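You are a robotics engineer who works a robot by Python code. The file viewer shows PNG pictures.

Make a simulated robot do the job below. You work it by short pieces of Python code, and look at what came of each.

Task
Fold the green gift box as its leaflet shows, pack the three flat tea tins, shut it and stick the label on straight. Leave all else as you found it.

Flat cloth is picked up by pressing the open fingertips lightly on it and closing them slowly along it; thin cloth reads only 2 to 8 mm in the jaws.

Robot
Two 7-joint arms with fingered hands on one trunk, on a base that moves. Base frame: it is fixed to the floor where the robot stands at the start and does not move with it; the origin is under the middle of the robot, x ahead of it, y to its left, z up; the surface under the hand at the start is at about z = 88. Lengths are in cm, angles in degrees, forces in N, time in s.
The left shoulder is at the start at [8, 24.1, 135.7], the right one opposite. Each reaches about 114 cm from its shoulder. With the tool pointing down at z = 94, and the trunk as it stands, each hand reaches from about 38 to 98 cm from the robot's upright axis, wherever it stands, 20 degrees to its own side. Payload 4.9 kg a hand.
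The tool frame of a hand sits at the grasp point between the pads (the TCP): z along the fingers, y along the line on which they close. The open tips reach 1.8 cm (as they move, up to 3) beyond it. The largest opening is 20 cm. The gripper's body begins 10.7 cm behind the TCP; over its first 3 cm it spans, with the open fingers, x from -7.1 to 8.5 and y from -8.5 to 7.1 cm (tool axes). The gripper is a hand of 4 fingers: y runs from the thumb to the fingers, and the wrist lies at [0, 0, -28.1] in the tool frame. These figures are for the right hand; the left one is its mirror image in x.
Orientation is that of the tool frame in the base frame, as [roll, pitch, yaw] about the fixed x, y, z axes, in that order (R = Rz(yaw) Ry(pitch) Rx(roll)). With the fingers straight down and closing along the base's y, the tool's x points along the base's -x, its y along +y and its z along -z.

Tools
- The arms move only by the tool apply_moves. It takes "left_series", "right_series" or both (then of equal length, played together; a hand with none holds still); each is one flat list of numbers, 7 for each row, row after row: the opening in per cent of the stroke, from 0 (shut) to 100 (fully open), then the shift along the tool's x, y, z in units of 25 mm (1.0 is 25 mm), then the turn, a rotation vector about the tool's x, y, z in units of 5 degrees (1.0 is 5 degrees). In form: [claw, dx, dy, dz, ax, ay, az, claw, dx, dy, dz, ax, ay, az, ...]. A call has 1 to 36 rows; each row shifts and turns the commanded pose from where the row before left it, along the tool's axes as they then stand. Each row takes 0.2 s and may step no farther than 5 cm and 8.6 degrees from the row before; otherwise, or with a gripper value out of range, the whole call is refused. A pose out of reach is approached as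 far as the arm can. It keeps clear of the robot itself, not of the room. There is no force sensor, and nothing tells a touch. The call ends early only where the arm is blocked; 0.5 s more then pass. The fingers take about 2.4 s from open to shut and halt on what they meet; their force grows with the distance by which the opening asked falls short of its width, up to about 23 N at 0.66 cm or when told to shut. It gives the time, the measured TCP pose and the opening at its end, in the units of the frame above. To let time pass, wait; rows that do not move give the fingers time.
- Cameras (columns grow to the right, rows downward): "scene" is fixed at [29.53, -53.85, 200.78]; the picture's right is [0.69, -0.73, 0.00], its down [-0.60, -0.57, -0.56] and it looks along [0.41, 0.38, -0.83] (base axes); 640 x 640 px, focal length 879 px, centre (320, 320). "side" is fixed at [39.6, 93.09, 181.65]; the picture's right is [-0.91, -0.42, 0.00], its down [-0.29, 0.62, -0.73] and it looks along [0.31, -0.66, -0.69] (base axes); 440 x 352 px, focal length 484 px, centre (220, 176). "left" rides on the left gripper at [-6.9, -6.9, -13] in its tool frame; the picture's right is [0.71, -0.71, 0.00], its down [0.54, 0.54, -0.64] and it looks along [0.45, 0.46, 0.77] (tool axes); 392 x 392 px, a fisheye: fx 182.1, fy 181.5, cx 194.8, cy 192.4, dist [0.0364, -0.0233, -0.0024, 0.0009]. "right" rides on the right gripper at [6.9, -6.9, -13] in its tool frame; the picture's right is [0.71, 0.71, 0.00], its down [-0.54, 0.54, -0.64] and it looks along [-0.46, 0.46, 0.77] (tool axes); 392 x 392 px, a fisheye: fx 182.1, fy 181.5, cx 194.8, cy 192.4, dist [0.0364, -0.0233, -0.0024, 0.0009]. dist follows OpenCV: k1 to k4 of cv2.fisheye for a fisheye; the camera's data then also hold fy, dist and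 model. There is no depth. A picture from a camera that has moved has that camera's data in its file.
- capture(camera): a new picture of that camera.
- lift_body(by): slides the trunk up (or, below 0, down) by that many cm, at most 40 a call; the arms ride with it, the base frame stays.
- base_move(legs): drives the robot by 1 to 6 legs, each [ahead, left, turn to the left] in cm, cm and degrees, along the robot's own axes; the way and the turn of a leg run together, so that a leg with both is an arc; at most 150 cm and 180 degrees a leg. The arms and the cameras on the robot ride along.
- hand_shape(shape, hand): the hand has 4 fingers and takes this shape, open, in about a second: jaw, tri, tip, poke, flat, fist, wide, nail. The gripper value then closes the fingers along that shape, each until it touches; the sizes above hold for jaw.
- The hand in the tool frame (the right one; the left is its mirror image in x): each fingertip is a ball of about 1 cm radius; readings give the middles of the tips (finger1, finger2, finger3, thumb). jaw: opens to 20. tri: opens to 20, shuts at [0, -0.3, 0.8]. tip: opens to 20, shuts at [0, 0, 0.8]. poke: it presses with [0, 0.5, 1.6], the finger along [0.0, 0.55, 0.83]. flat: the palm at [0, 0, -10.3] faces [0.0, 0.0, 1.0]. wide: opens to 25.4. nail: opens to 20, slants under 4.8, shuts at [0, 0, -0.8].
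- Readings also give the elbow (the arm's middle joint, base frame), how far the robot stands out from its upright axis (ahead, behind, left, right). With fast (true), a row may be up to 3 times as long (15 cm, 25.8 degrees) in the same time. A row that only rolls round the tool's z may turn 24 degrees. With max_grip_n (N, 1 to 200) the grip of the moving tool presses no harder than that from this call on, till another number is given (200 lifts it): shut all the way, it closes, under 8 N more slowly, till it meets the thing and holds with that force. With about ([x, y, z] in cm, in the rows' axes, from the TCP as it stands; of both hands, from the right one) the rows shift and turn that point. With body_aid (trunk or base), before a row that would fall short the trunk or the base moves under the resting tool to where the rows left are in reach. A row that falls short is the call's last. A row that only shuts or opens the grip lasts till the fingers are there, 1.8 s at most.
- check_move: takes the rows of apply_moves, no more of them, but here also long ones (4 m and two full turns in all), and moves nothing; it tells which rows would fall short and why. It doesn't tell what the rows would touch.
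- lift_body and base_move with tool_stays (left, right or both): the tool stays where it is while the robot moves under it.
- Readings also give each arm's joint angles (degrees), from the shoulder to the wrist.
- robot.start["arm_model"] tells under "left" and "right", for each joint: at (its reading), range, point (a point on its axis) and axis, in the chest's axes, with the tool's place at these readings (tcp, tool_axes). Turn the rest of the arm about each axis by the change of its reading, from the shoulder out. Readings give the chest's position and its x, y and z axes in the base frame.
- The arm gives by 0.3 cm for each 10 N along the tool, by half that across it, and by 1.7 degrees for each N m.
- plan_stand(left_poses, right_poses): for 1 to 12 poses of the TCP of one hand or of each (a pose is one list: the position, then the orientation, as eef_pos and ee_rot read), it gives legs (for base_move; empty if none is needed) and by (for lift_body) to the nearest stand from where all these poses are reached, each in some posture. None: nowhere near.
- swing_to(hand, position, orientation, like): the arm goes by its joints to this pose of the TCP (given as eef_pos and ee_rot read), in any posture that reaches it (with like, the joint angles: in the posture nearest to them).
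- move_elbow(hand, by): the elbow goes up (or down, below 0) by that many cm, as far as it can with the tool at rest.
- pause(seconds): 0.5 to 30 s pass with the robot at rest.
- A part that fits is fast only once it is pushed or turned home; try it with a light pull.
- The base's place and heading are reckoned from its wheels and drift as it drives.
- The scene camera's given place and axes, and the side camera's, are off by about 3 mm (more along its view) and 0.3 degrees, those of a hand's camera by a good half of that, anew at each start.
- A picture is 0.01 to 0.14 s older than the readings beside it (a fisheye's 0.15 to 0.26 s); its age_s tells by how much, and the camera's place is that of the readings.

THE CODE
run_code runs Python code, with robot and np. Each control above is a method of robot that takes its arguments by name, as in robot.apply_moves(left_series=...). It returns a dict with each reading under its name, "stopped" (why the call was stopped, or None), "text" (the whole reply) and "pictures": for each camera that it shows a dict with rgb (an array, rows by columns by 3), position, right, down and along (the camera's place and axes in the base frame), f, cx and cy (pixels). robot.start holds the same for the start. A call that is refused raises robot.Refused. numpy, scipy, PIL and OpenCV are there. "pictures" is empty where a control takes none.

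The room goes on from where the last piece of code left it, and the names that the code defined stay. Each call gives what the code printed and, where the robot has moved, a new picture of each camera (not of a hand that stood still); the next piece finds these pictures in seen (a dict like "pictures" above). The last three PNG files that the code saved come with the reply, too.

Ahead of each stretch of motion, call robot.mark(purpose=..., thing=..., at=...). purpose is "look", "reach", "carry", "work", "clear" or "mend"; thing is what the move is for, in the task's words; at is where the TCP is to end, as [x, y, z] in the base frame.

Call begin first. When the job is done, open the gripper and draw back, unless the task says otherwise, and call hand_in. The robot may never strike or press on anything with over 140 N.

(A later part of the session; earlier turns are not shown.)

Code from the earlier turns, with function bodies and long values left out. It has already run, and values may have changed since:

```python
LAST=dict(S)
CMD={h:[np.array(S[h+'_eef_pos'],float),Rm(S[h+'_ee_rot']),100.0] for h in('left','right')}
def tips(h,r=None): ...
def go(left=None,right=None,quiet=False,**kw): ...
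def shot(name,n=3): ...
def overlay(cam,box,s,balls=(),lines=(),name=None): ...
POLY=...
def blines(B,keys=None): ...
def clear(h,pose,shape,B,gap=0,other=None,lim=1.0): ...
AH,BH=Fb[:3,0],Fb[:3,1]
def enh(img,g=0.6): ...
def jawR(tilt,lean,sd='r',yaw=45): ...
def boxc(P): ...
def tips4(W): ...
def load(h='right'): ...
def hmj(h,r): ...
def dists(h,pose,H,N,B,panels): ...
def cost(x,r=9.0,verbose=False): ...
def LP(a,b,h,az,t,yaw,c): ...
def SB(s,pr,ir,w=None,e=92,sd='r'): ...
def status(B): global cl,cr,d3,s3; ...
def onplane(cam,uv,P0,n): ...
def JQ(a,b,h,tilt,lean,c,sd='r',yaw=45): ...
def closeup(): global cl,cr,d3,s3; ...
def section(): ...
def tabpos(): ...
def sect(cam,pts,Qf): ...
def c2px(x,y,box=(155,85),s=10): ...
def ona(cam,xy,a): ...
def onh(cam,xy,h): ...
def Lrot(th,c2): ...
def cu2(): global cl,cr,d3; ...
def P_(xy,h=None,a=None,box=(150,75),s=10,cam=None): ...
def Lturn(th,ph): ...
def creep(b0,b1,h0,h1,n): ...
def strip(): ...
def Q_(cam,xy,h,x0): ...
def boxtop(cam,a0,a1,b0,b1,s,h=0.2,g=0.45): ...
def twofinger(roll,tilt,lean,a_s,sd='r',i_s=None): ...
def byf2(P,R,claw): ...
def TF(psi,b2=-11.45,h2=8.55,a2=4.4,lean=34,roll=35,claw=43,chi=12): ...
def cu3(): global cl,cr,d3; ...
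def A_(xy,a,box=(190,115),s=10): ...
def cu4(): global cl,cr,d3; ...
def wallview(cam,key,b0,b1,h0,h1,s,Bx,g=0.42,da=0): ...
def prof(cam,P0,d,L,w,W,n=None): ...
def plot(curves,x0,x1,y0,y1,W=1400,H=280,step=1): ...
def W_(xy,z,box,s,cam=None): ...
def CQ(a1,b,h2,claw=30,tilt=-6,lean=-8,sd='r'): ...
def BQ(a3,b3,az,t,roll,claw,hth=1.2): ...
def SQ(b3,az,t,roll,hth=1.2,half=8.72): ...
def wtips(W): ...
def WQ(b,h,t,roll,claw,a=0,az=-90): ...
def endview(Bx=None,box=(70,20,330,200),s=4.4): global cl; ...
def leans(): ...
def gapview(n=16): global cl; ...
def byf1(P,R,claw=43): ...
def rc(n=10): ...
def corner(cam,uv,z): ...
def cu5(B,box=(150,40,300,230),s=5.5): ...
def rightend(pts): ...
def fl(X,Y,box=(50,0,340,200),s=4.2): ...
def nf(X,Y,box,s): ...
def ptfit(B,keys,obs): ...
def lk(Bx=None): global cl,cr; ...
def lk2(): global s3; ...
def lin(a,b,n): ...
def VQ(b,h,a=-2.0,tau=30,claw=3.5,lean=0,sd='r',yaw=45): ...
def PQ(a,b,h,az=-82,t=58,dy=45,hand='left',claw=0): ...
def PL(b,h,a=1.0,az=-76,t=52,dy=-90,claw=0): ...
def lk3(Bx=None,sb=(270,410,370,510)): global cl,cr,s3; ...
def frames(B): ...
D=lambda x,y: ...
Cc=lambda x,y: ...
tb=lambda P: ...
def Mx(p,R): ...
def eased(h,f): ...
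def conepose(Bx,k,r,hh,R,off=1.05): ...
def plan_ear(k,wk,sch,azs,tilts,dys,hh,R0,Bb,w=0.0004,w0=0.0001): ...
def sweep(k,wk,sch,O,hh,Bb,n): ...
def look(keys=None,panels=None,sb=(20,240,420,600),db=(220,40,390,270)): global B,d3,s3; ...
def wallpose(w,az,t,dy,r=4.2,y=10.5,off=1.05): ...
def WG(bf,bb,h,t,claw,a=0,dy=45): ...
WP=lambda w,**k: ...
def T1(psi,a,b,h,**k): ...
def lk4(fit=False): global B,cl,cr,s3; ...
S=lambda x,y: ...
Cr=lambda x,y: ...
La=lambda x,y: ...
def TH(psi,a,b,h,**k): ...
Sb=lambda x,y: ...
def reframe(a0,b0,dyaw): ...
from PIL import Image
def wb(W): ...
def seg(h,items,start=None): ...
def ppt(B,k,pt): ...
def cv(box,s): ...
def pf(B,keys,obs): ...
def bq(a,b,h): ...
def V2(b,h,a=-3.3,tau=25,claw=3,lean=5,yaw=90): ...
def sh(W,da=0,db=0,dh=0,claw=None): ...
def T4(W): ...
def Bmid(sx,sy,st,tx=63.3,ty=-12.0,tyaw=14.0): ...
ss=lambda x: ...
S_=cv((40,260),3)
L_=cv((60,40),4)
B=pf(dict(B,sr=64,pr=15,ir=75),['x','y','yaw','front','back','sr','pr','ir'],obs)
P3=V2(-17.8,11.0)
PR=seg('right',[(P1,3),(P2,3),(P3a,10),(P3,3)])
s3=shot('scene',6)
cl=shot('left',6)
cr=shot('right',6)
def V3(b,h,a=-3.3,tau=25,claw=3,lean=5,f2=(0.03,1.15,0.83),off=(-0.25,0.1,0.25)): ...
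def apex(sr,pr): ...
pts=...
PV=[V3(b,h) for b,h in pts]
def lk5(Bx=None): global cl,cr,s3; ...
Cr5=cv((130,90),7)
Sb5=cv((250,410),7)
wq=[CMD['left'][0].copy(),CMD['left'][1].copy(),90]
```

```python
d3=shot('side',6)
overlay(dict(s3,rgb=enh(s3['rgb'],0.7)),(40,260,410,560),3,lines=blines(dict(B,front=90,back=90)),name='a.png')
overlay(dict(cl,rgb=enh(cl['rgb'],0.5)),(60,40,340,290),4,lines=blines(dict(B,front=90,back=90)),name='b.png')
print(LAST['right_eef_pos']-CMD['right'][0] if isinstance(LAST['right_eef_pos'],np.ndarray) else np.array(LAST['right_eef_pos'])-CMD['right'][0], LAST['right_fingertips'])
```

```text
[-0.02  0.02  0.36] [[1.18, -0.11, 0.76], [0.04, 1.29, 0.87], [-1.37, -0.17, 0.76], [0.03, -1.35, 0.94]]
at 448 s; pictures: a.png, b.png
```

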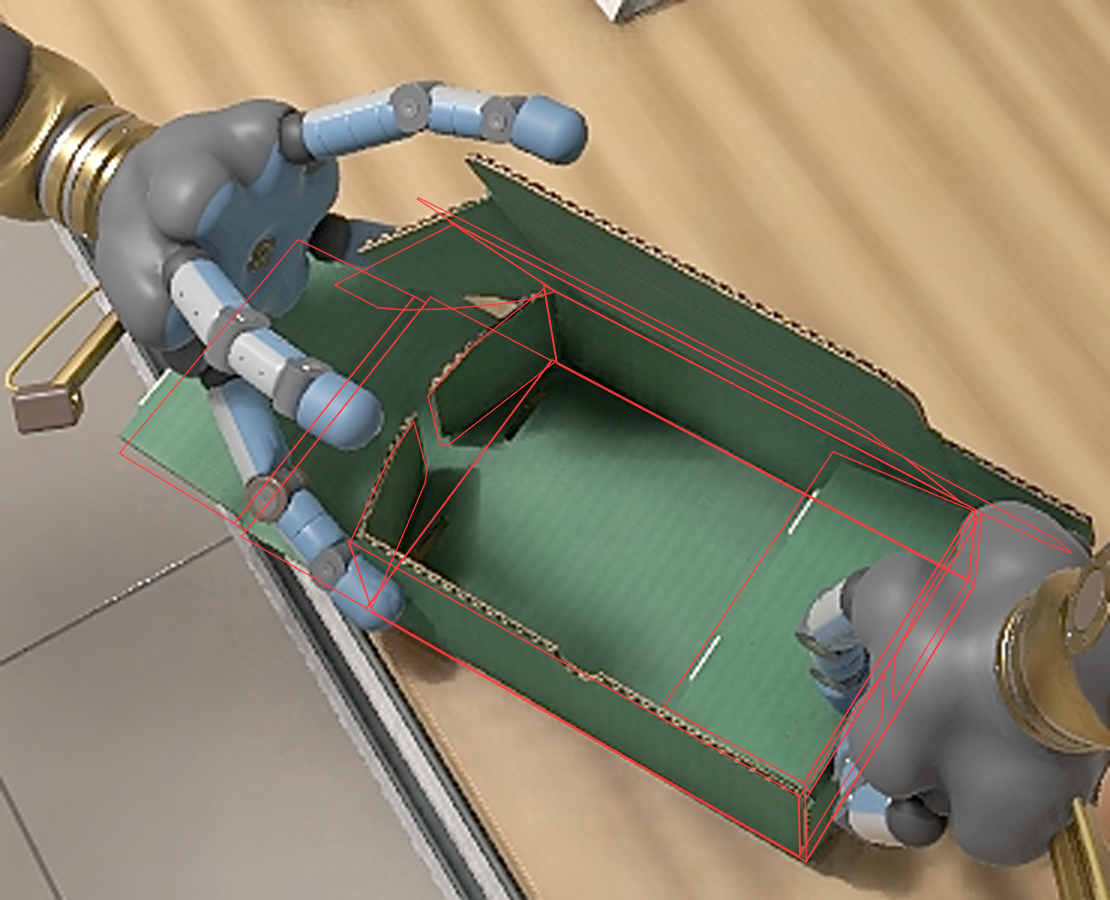

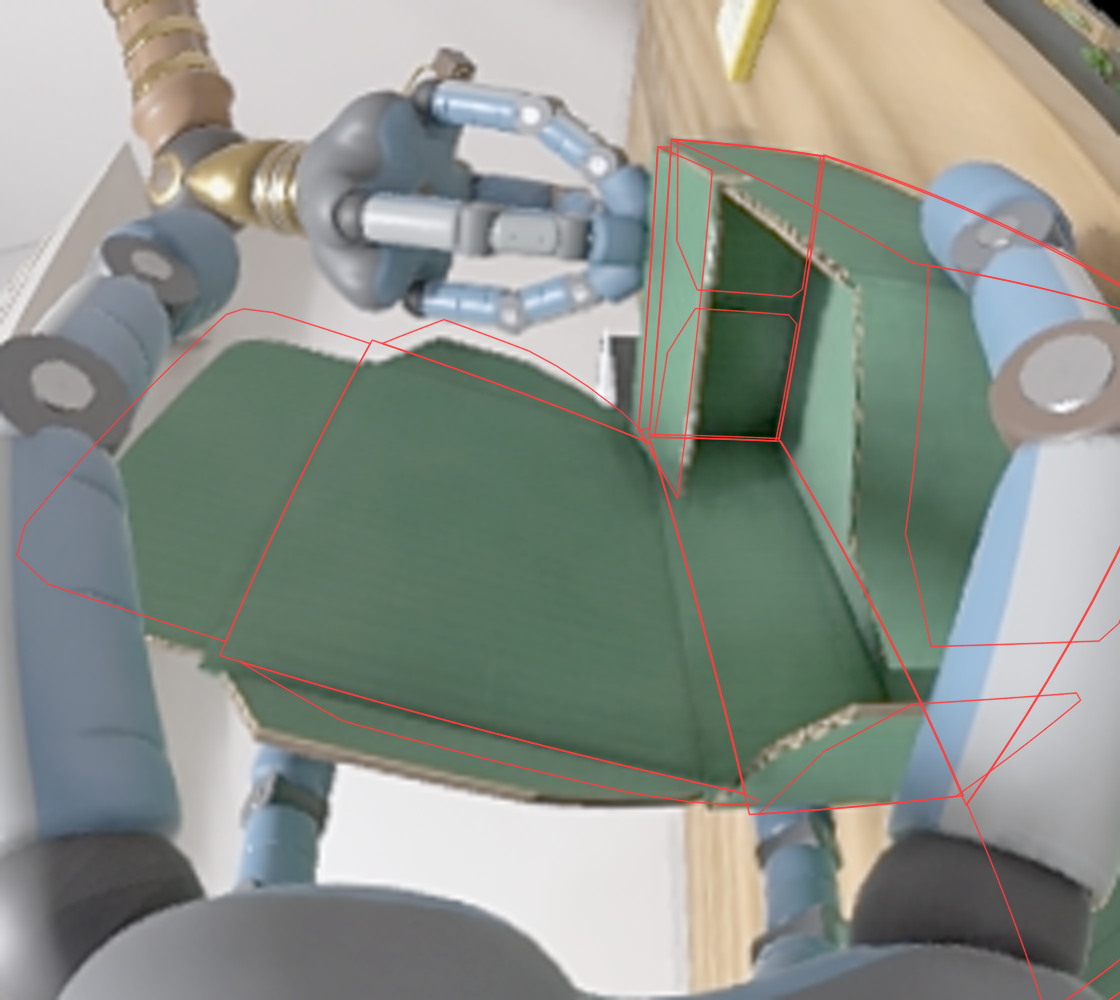

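```python
obs=[(s3,'il',(7.08,7.1),S_(120,436)),(s3,'sl',(7.28,7.68),S_(244,527)),(s3,'front',(7.35,-11.55),S_(363,533)),(s3,'front',(7.35,11.55),Sb5(405,797)),(s3,'sr',(0,-7.68),Sb5(410,962)),
(s3,'back',(7.33,11.55),S_(548,291)),(s3,'lid',(15.07,10.8),S_(490,197)),(s3,'dr',(6.4,12.05),S_(1090,518)),(s3,'ir',(7.08,7.1),Sb5(497,28)),
(cl,'front',(7.35,-11.55),L_(852,282)),(cl,'back',(7.33,11.55),L_(708,806)),(cl,'lid',(15.07,10.8),L_(202,666)),(cl,'lid',(15.07,-10.8),L_(365,362)),(cl,'ir',(7.08,7.1),L_(682,497)),(cl,'front',(0,11.55),L_(822,156)),
(cr,'sr',(0,-7.68),Cr5(582,52)),(cr,'sr',(7.28,-7.68),Cr5(745,335)),(cr,'sr',(7.28,7.68),Cr5(45,838))]
B=pf(dict(B,front=90,back=90,lid=16),['x','y','yaw','front','back','lid','sr','ir','ra','dz'],obs)
F=frames(B)
for p in POLY['base']:
    q=(F['base']@np.array([p[0],p[1],0,1]))[:3]; print(p,q.round(2))
print('apex',boxc(ppt(B,'ir',(0,-3))),'corner',boxc(ppt(B,'pr',(0,-3))))
overlay(dict(s3,rgb=enh(s3['rgb'],0.7)),(40,260,410,560),3,lines=blines(B),name='a.png')
overlay(dict(cl,rgb=enh(cl['rgb'],0.5)),(60,40,340,290),4,lines=blines(B),name='b.png')
```

```text
{'x': 62.9, 'y': -12.7, 'yaw': 12.5, 'front': 93.92, 'back': 91.92, 'lid': 14.05, 'sr': 89.75, 'ir': 75.42, 'ra': 2.29, 'dz': 0.35} [[-0.8, 0.7], [-0.9, -0.5], [-0.4, -2.0], [3.1, 0.4], [0.9, 0.4], [0.5, -2.5], [-0.4, -3.4], [0.4, 3.4], [0.4, -0.3], [0.5, -0.3], [3.1, -2.3], [0.1, 0.4], [0.9, -0.6], [0.1, -1.7], [1.3, -0.2], [0.6, 0.3], [-0.4, 1.7], [0.0, 1.3]]
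(-7.74, -11.9) [ 57.92 -25.99  87.97]
(7.74, -11.9) [ 73.03 -22.64  87.97]
(7.74, 11.9) [67.88  0.58 88.93]
(-7.74, 11.9) [52.77 -2.77 88.93]
apex [ -3.06 -12.09   7.81] corner [ -3.06 -12.38   7.15]
at 448 s; pictures: a.png, b.png
```

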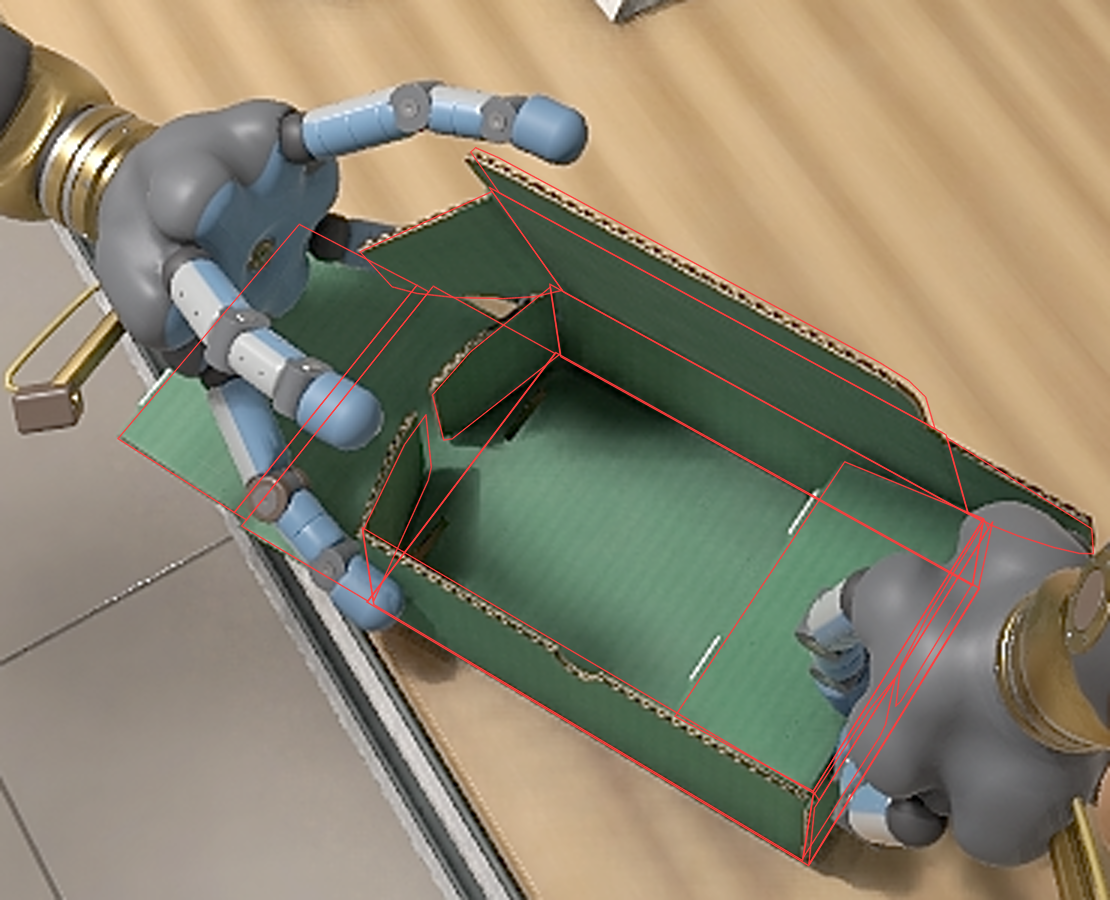

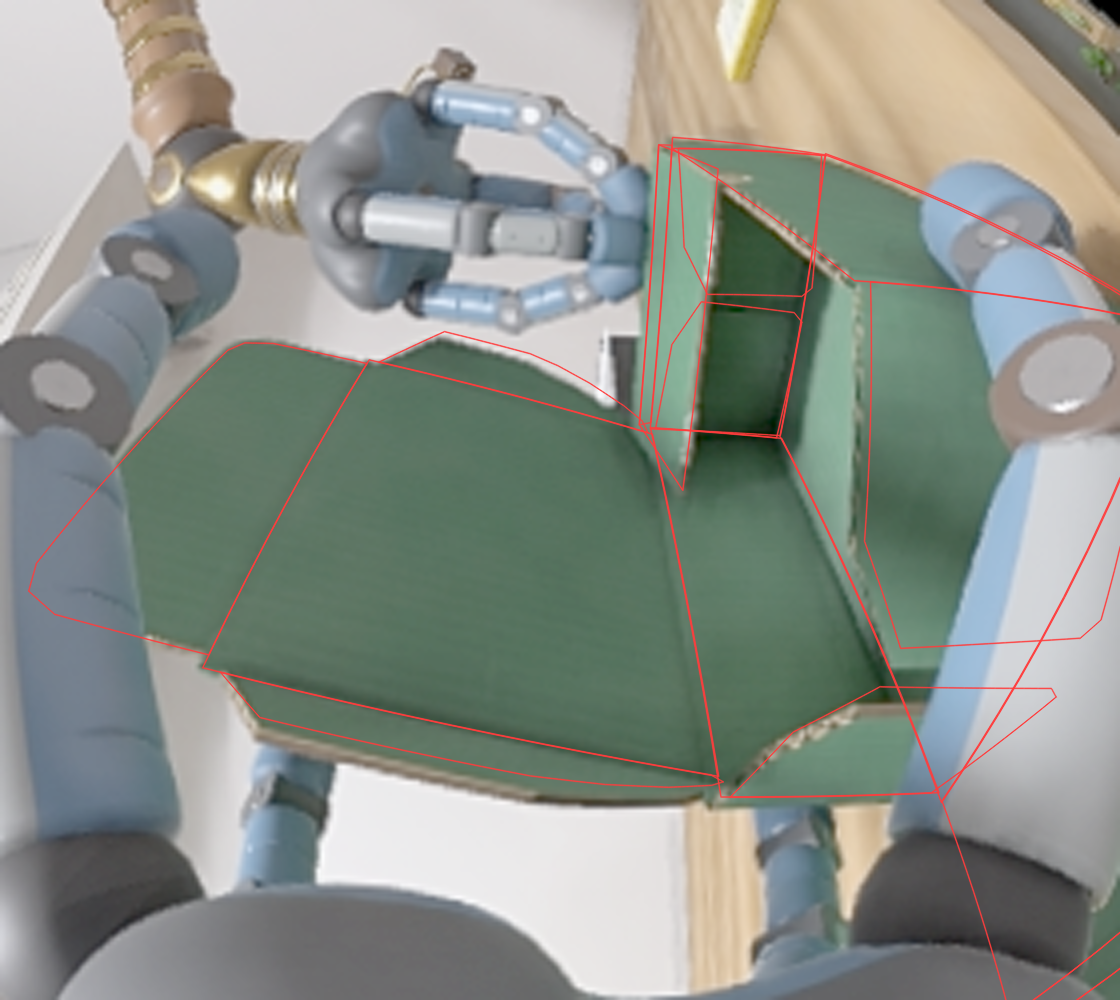

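```python
wq=sh(CMD['left'],0,0.15,-0.5,claw=90)
go(left=seg('left',[(wq,3)]),max_grip_n=8)
Bq=dict(B,ra=0,dz=0,front=91,back=91)
lk5(Bq)
overlay(dict(cl,rgb=enh(cl['rgb'],0.5)),(60,40,340,290),4,lines=blines(Bq),name='c.png')
```

```text
t 449.5 stopped None
left wide p [ 60.64  -2.82 101.13] err [-0.22 -0.02  0.04] rerr [ 0.53 -0.07 -0.09] gap 21.78 q [51.1, 66.5, -129.7, 96.6, 34.9, 33.9, 63.0] elb [35.35, 53.02, 125.41]
   tips tool [[-11.53, -0.02, 0.52], [-0.05, 11.68, 0.38], [12.23, 0.29, 0.09], [-0.02, -12.14, 0.19]]
   tips base [[52.83, -5.38, 109.24], [68.7, -1.28, 109.45], [69.26, -0.69, 92.72], [52.35, -5.01, 92.53]]
L [[8.87, 10.1, 4.62], [-8.57, 9.63, 4.43]]
R [[-4.25, -12.84, 8.54], [-3.05, -11.65, 9.17], [-1.62, -12.9, 8.82], [-2.92, -14.0, 7.99]]
at 449 s; pictures: scene, left, side, a.png, b.png, c.png
```

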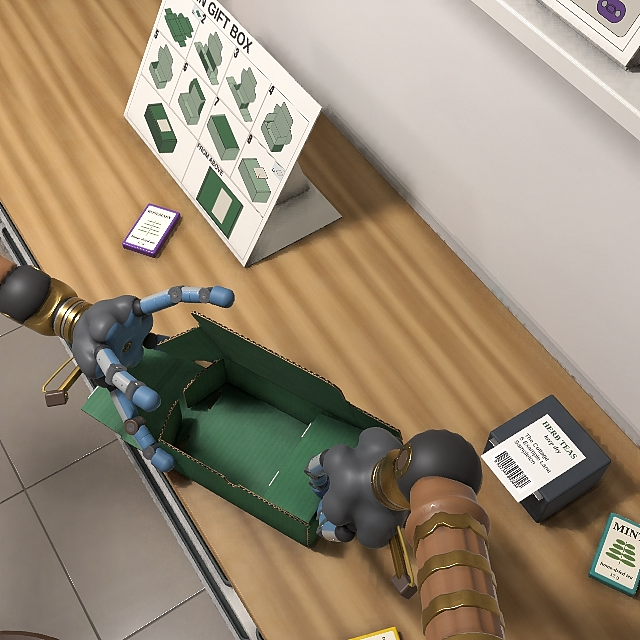

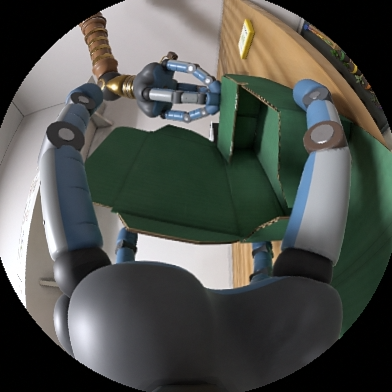

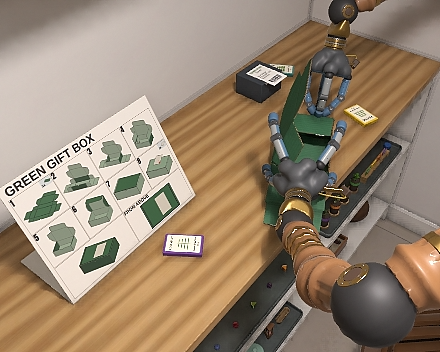

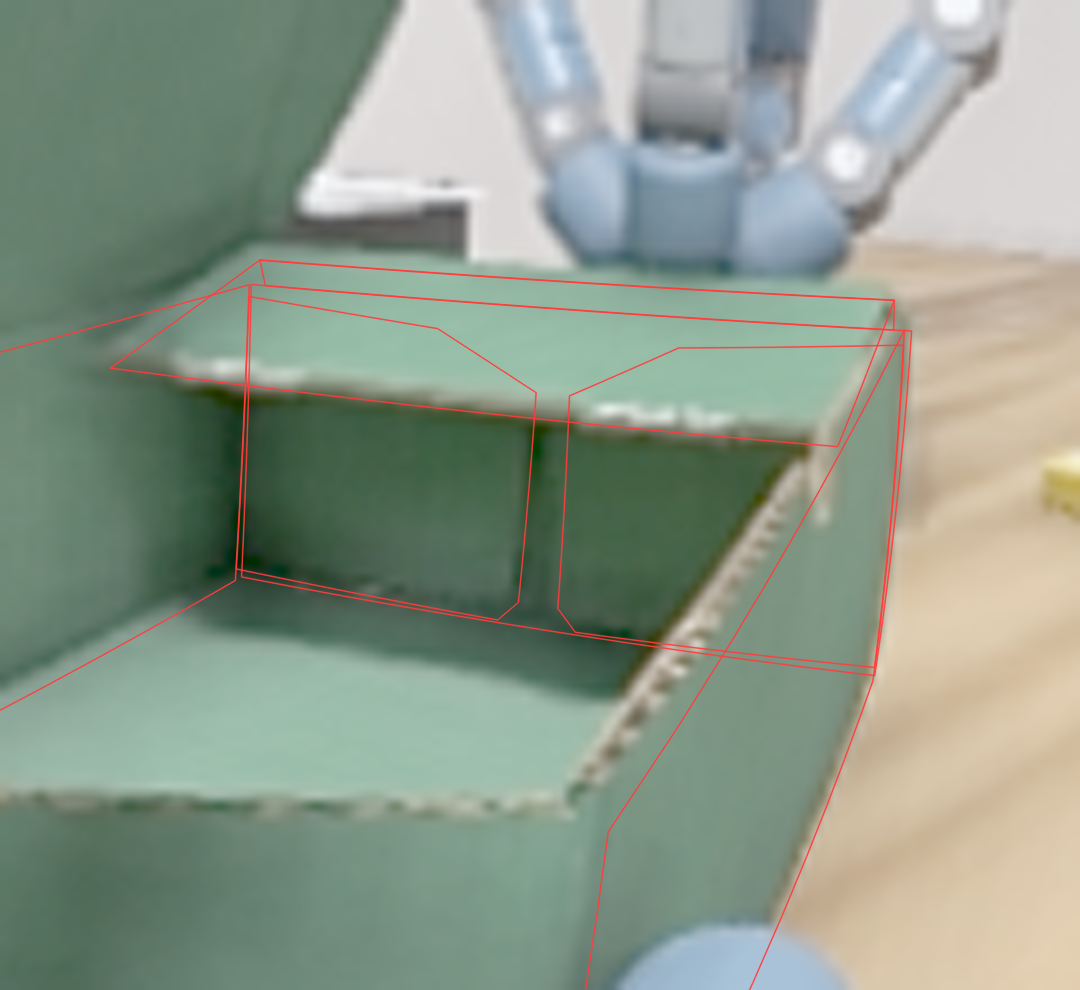

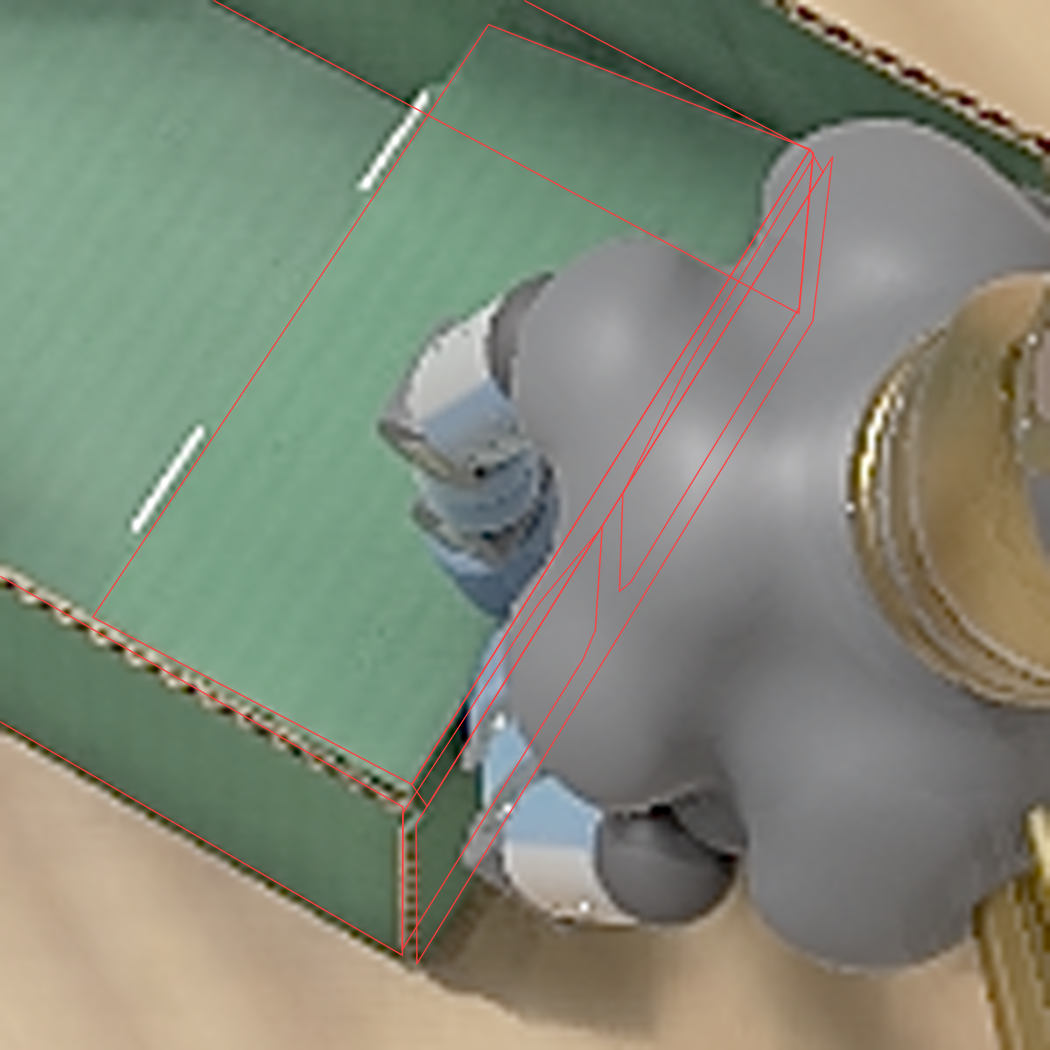

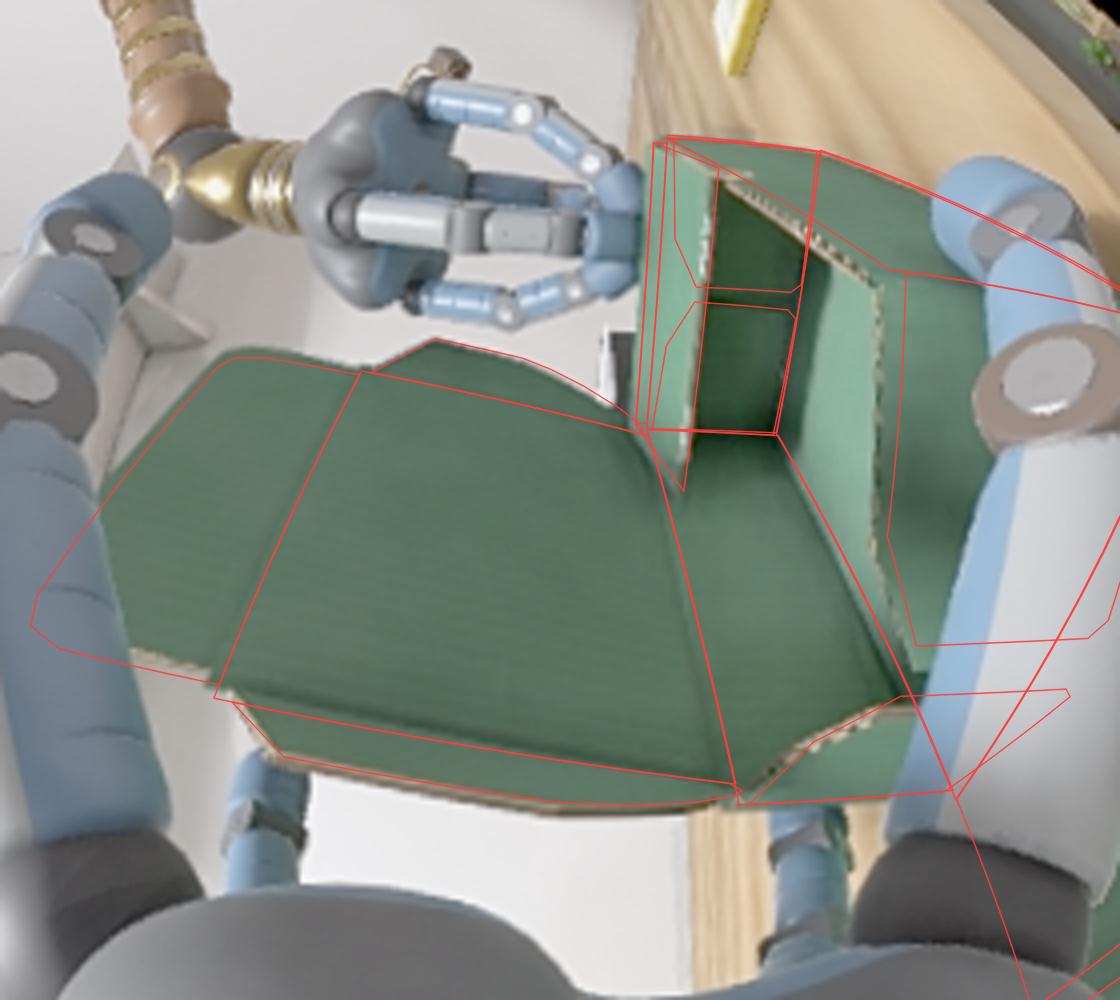

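```python
Vs=[CMD['right'][0].copy(),CMD['right'][1].copy(),3]
V1=sh(Vs,0,0.5,-1.25)
robot.mark(purpose="work",thing="right inner side panel of the green gift box",at=[float(v) for v in V1[0]])
go(right=seg('right',[(V1,5)]))
lk5(dict(Bq,pr=50))
```

```text
t 451.0 stopped None
right jaw p [ 62.73 -26.01  97.14] err [ 0.03 -0.3   1.29] rerr [0.49 0.11 0.04] gap 0.56 q [61.6, 82.7, -113.7, 100.6, 102.0, -53.4, -73.1] elb [32.25, -61.17, 138.5]
   tips tool [[1.17, 0.04, 0.76], [-0.1, 1.55, 0.92], [-1.17, -0.07, 0.87], [-0.06, -1.32, 0.89]]
   tips base [[61.57, -25.9, 96.37], [62.44, -24.23, 96.99], [63.87, -25.43, 96.43], [63.08, -26.76, 95.78]]
L [[9.0, 10.16, 4.36], [-8.38, 9.65, 4.46]]
R [[-4.22, -12.78, 8.27], [-3.0, -11.35, 8.89], [-1.87, -12.84, 8.33], [-2.93, -13.96, 7.68]]
at 451 s; pictures: scene, right, side, a.png, c.png, b.png
```

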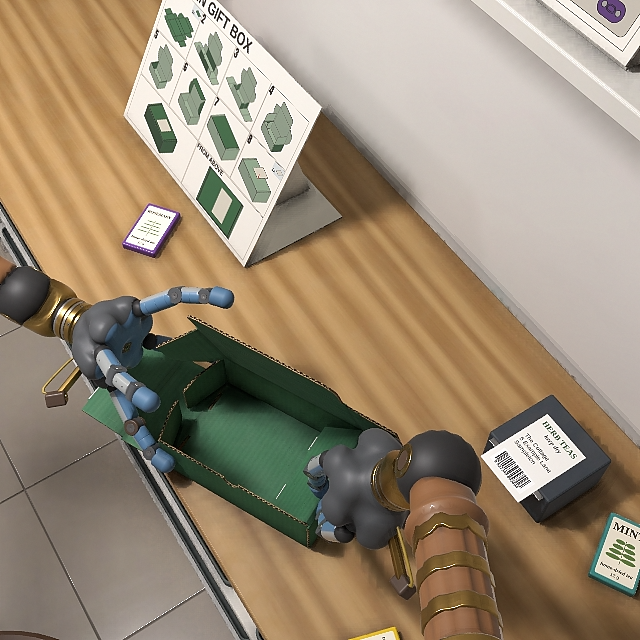

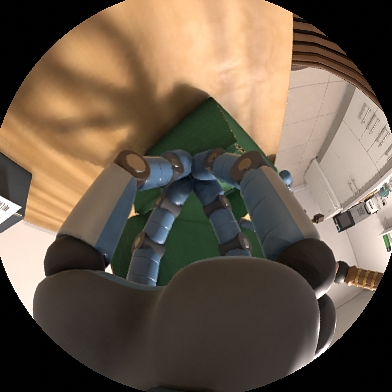

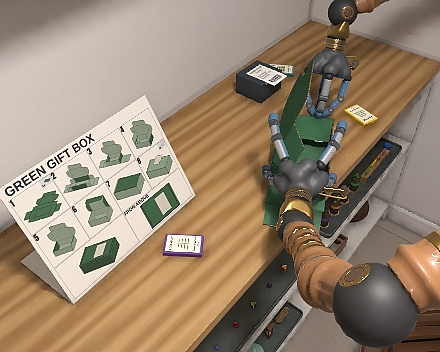

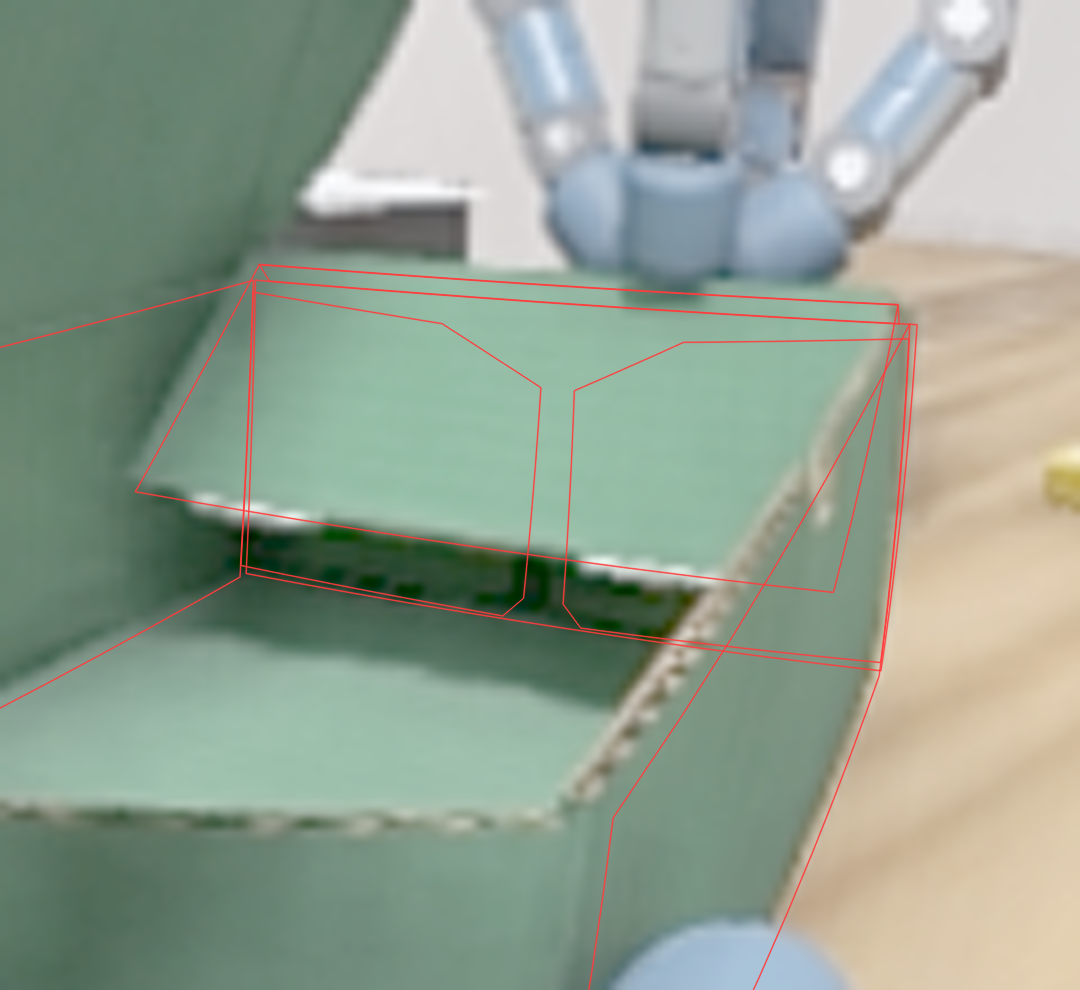

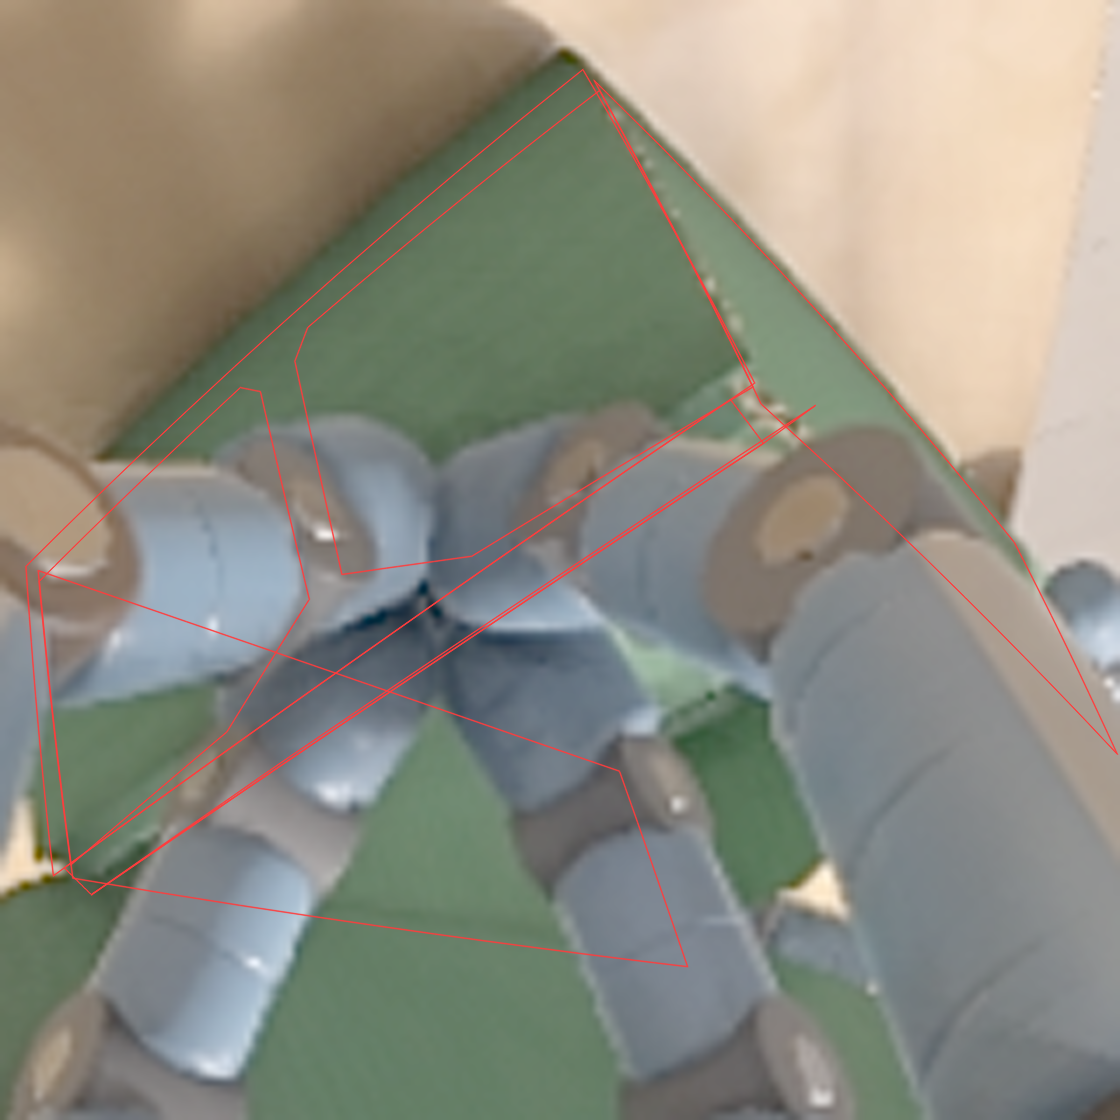

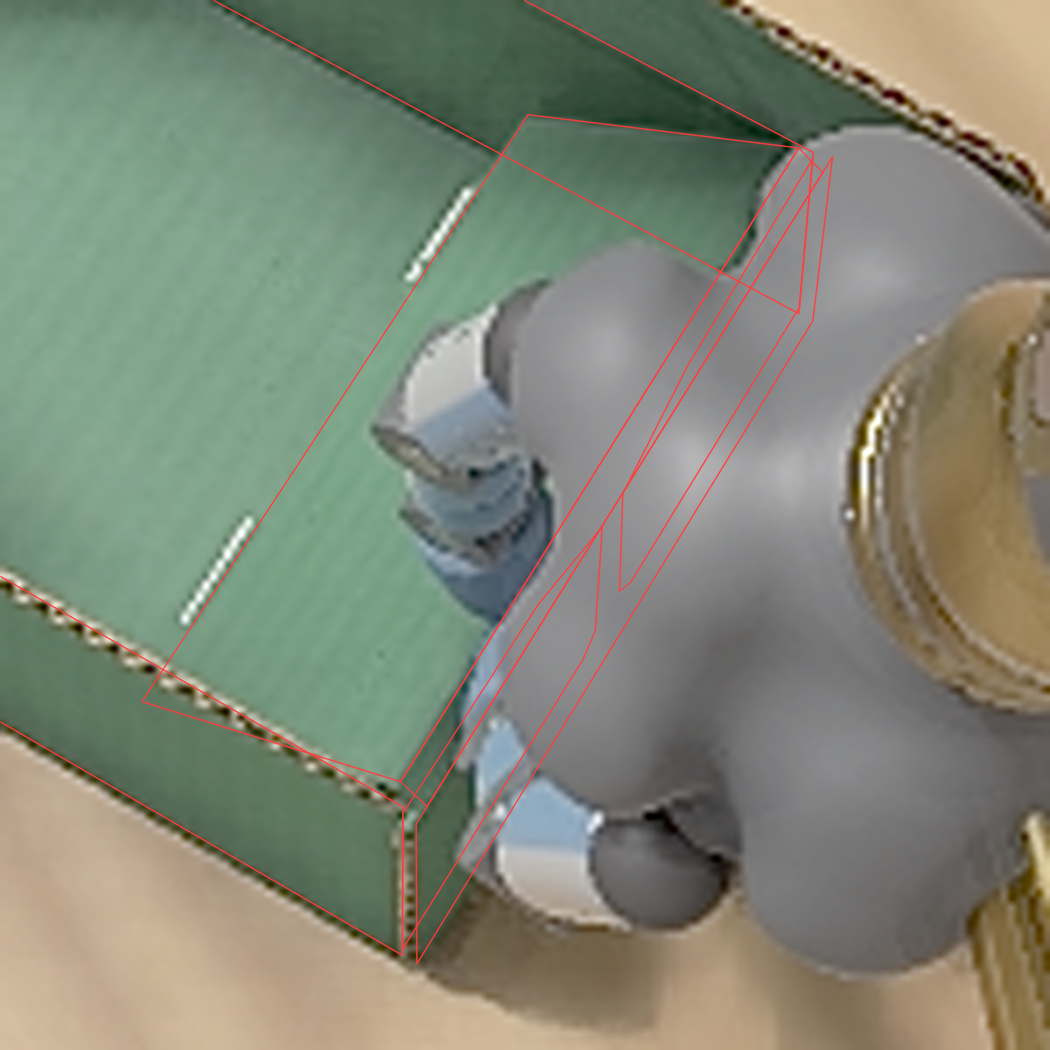

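```python
def tshift(W,dy=0,dz=0,claw=None): return [W[0]+W[1]@np.array([0,dy,dz]),W[1],W[2] if claw is None else claw]
V2a=tshift(sh(V1,0,0.1,-0.55),dy=-0.3,claw=6)
go(right=seg('right',[(V2a,3),(V2a,1)]))
def force(h='right',e0=(-0.15,0.12,0.28)):
    e=np.array(LAST[h+'_eef_pos'])-CMD[h][0]-np.array(e0); R=CMD[h][1]; t=R.T@e
    f=-R@(t*np.array([66.7,66.7,33.3])); return np.array([f@AH,f@BH,f[2]]).round(0)
print('F',force())
lk5(dict(Bq,pr=62))
```

```text
t 452.4 stopped None
right jaw p [ 62.76 -26.15  96.76] err [ 0.01 -0.28  1.59] rerr [ 0.66  0.25 -0.04] gap 1.3 q [61.7, 82.2, -113.6, 100.0, 102.3, -53.6, -73.9] elb [32.38, -61.0, 138.1]
   tips tool [[1.16, 0.26, 0.52], [-0.03, 1.79, 0.76], [-1.65, 0.03, 0.76], [0.05, -1.56, 0.84]]
   tips base [[61.56, -25.95, 96.31], [62.35, -24.25, 96.85], [64.34, -25.43, 96.23], [63.06, -27.15, 95.33]]
F [ -8.   9. -46.]
L [[9.01, 10.16, 4.39], [-8.37, 9.65, 4.52]]
R [[-4.24, -12.83, 8.21], [-3.09, -11.35, 8.75], [-1.41, -12.94, 8.13], [-3.04, -14.33, 7.23]]
at 452 s; pictures: scene, right, side, a.png, c.png, b.png
```

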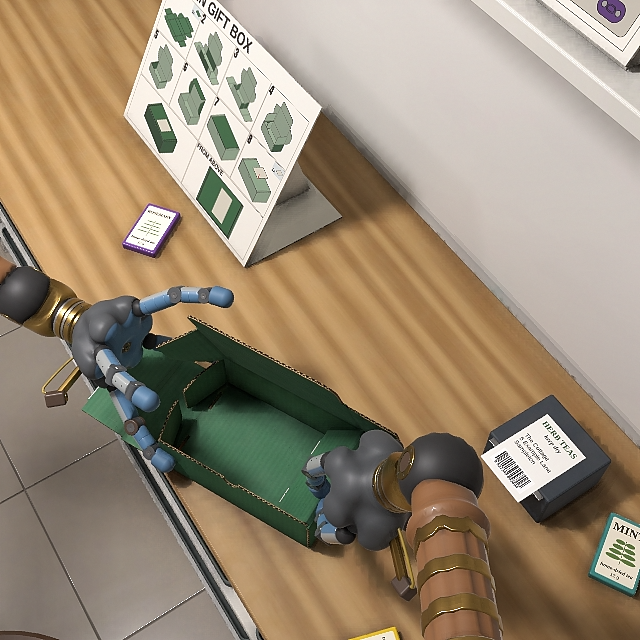

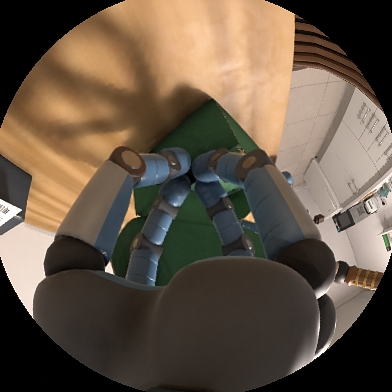

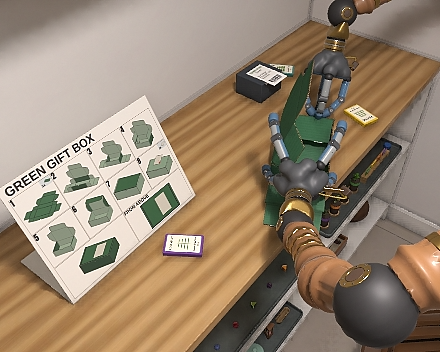

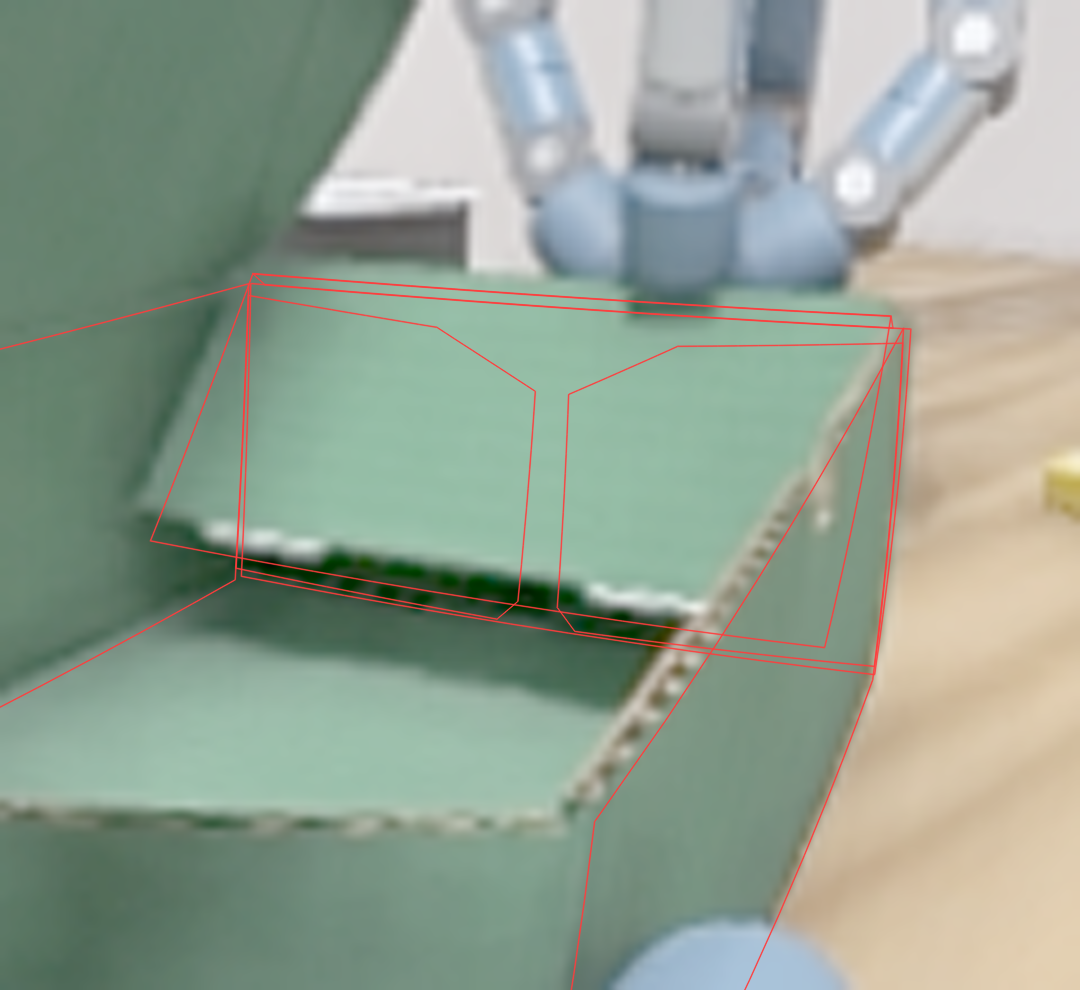

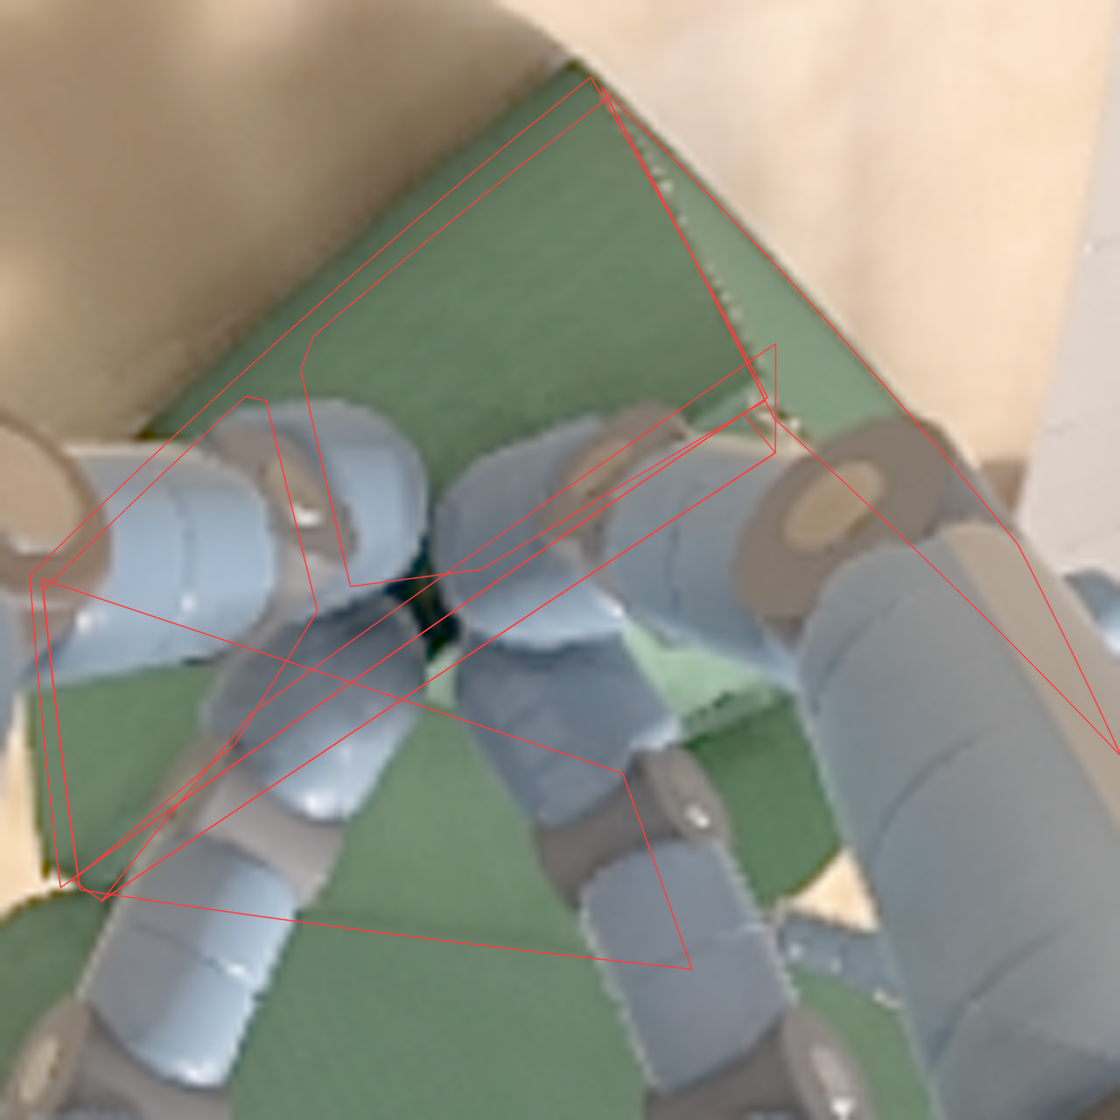

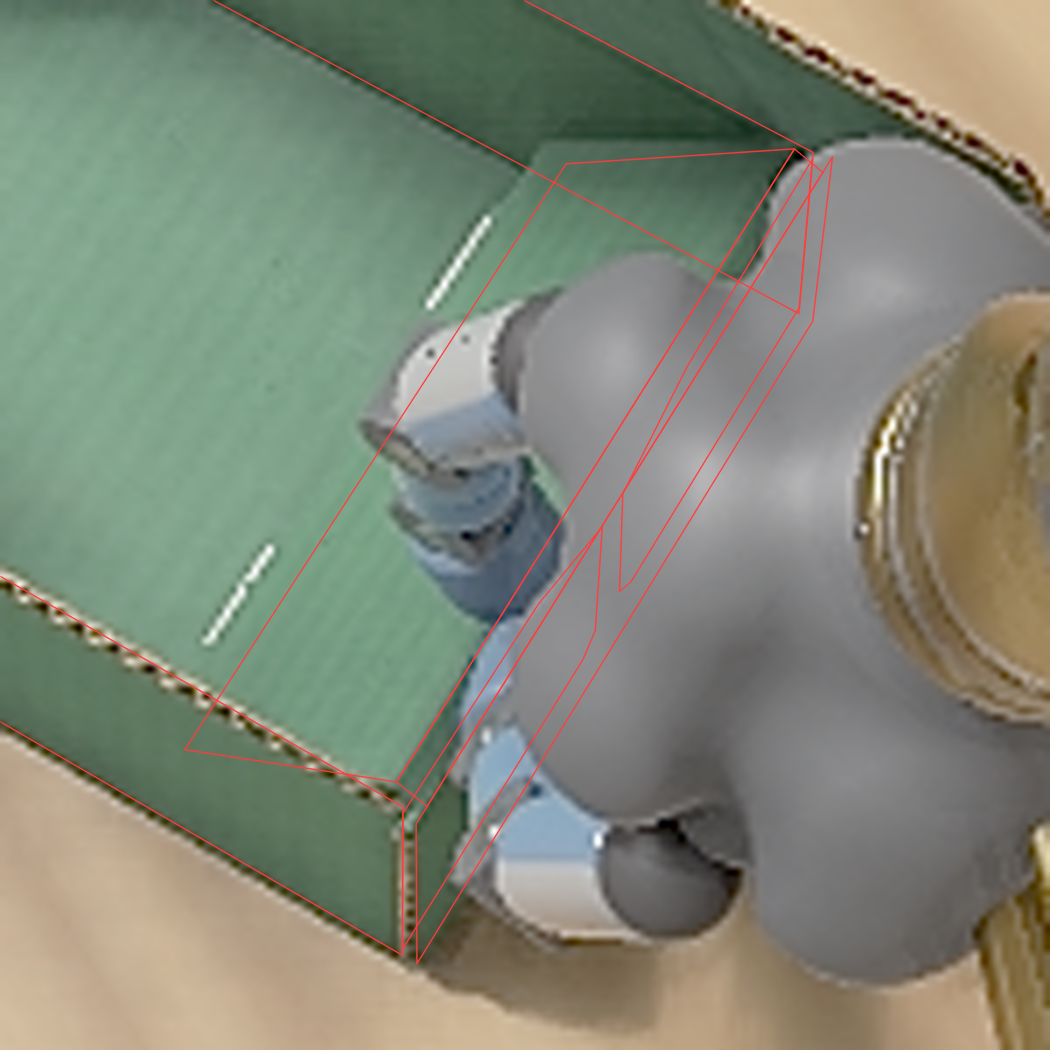

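```python
V2b=tshift(sh(V2a,0,0.1,-0.1),dy=-0.4,claw=10)
go(right=seg('right',[(V2b,3),(V2b,1)]))
print('F',force())
lk5(dict(Bq,pr=70))
```

```text
t 453.8 stopped None
right jaw p [ 63.1  -26.17  96.6 ] err [ 0.28 -0.04  1.7 ] rerr [ 0.99 -0.8  -0.42] gap 2.16 q [61.9, 82.5, -114.1, 100.3, 102.1, -52.1, -73.8] elb [32.15, -60.91, 138.35]
   tips tool [[2.22, -0.13, 0.86], [0.18, 1.99, 0.73], [-2.03, 0.11, 0.68], [-0.03, -2.04, 0.86]]
   tips base [[60.97, -26.37, 95.54], [62.45, -24.15, 96.79], [65.05, -25.34, 96.25], [63.61, -27.56, 94.95]]
F [-29.  -2. -54.]
L [[8.84, 10.25, 4.47], [-8.54, 9.71, 4.6]]
R [[-4.9, -13.11, 7.44], [-2.97, -11.27, 8.69], [-0.7, -13.01, 8.15], [-2.59, -14.85, 6.85]]
at 454 s; pictures: scene, right, side, a.png, c.png, b.png
```

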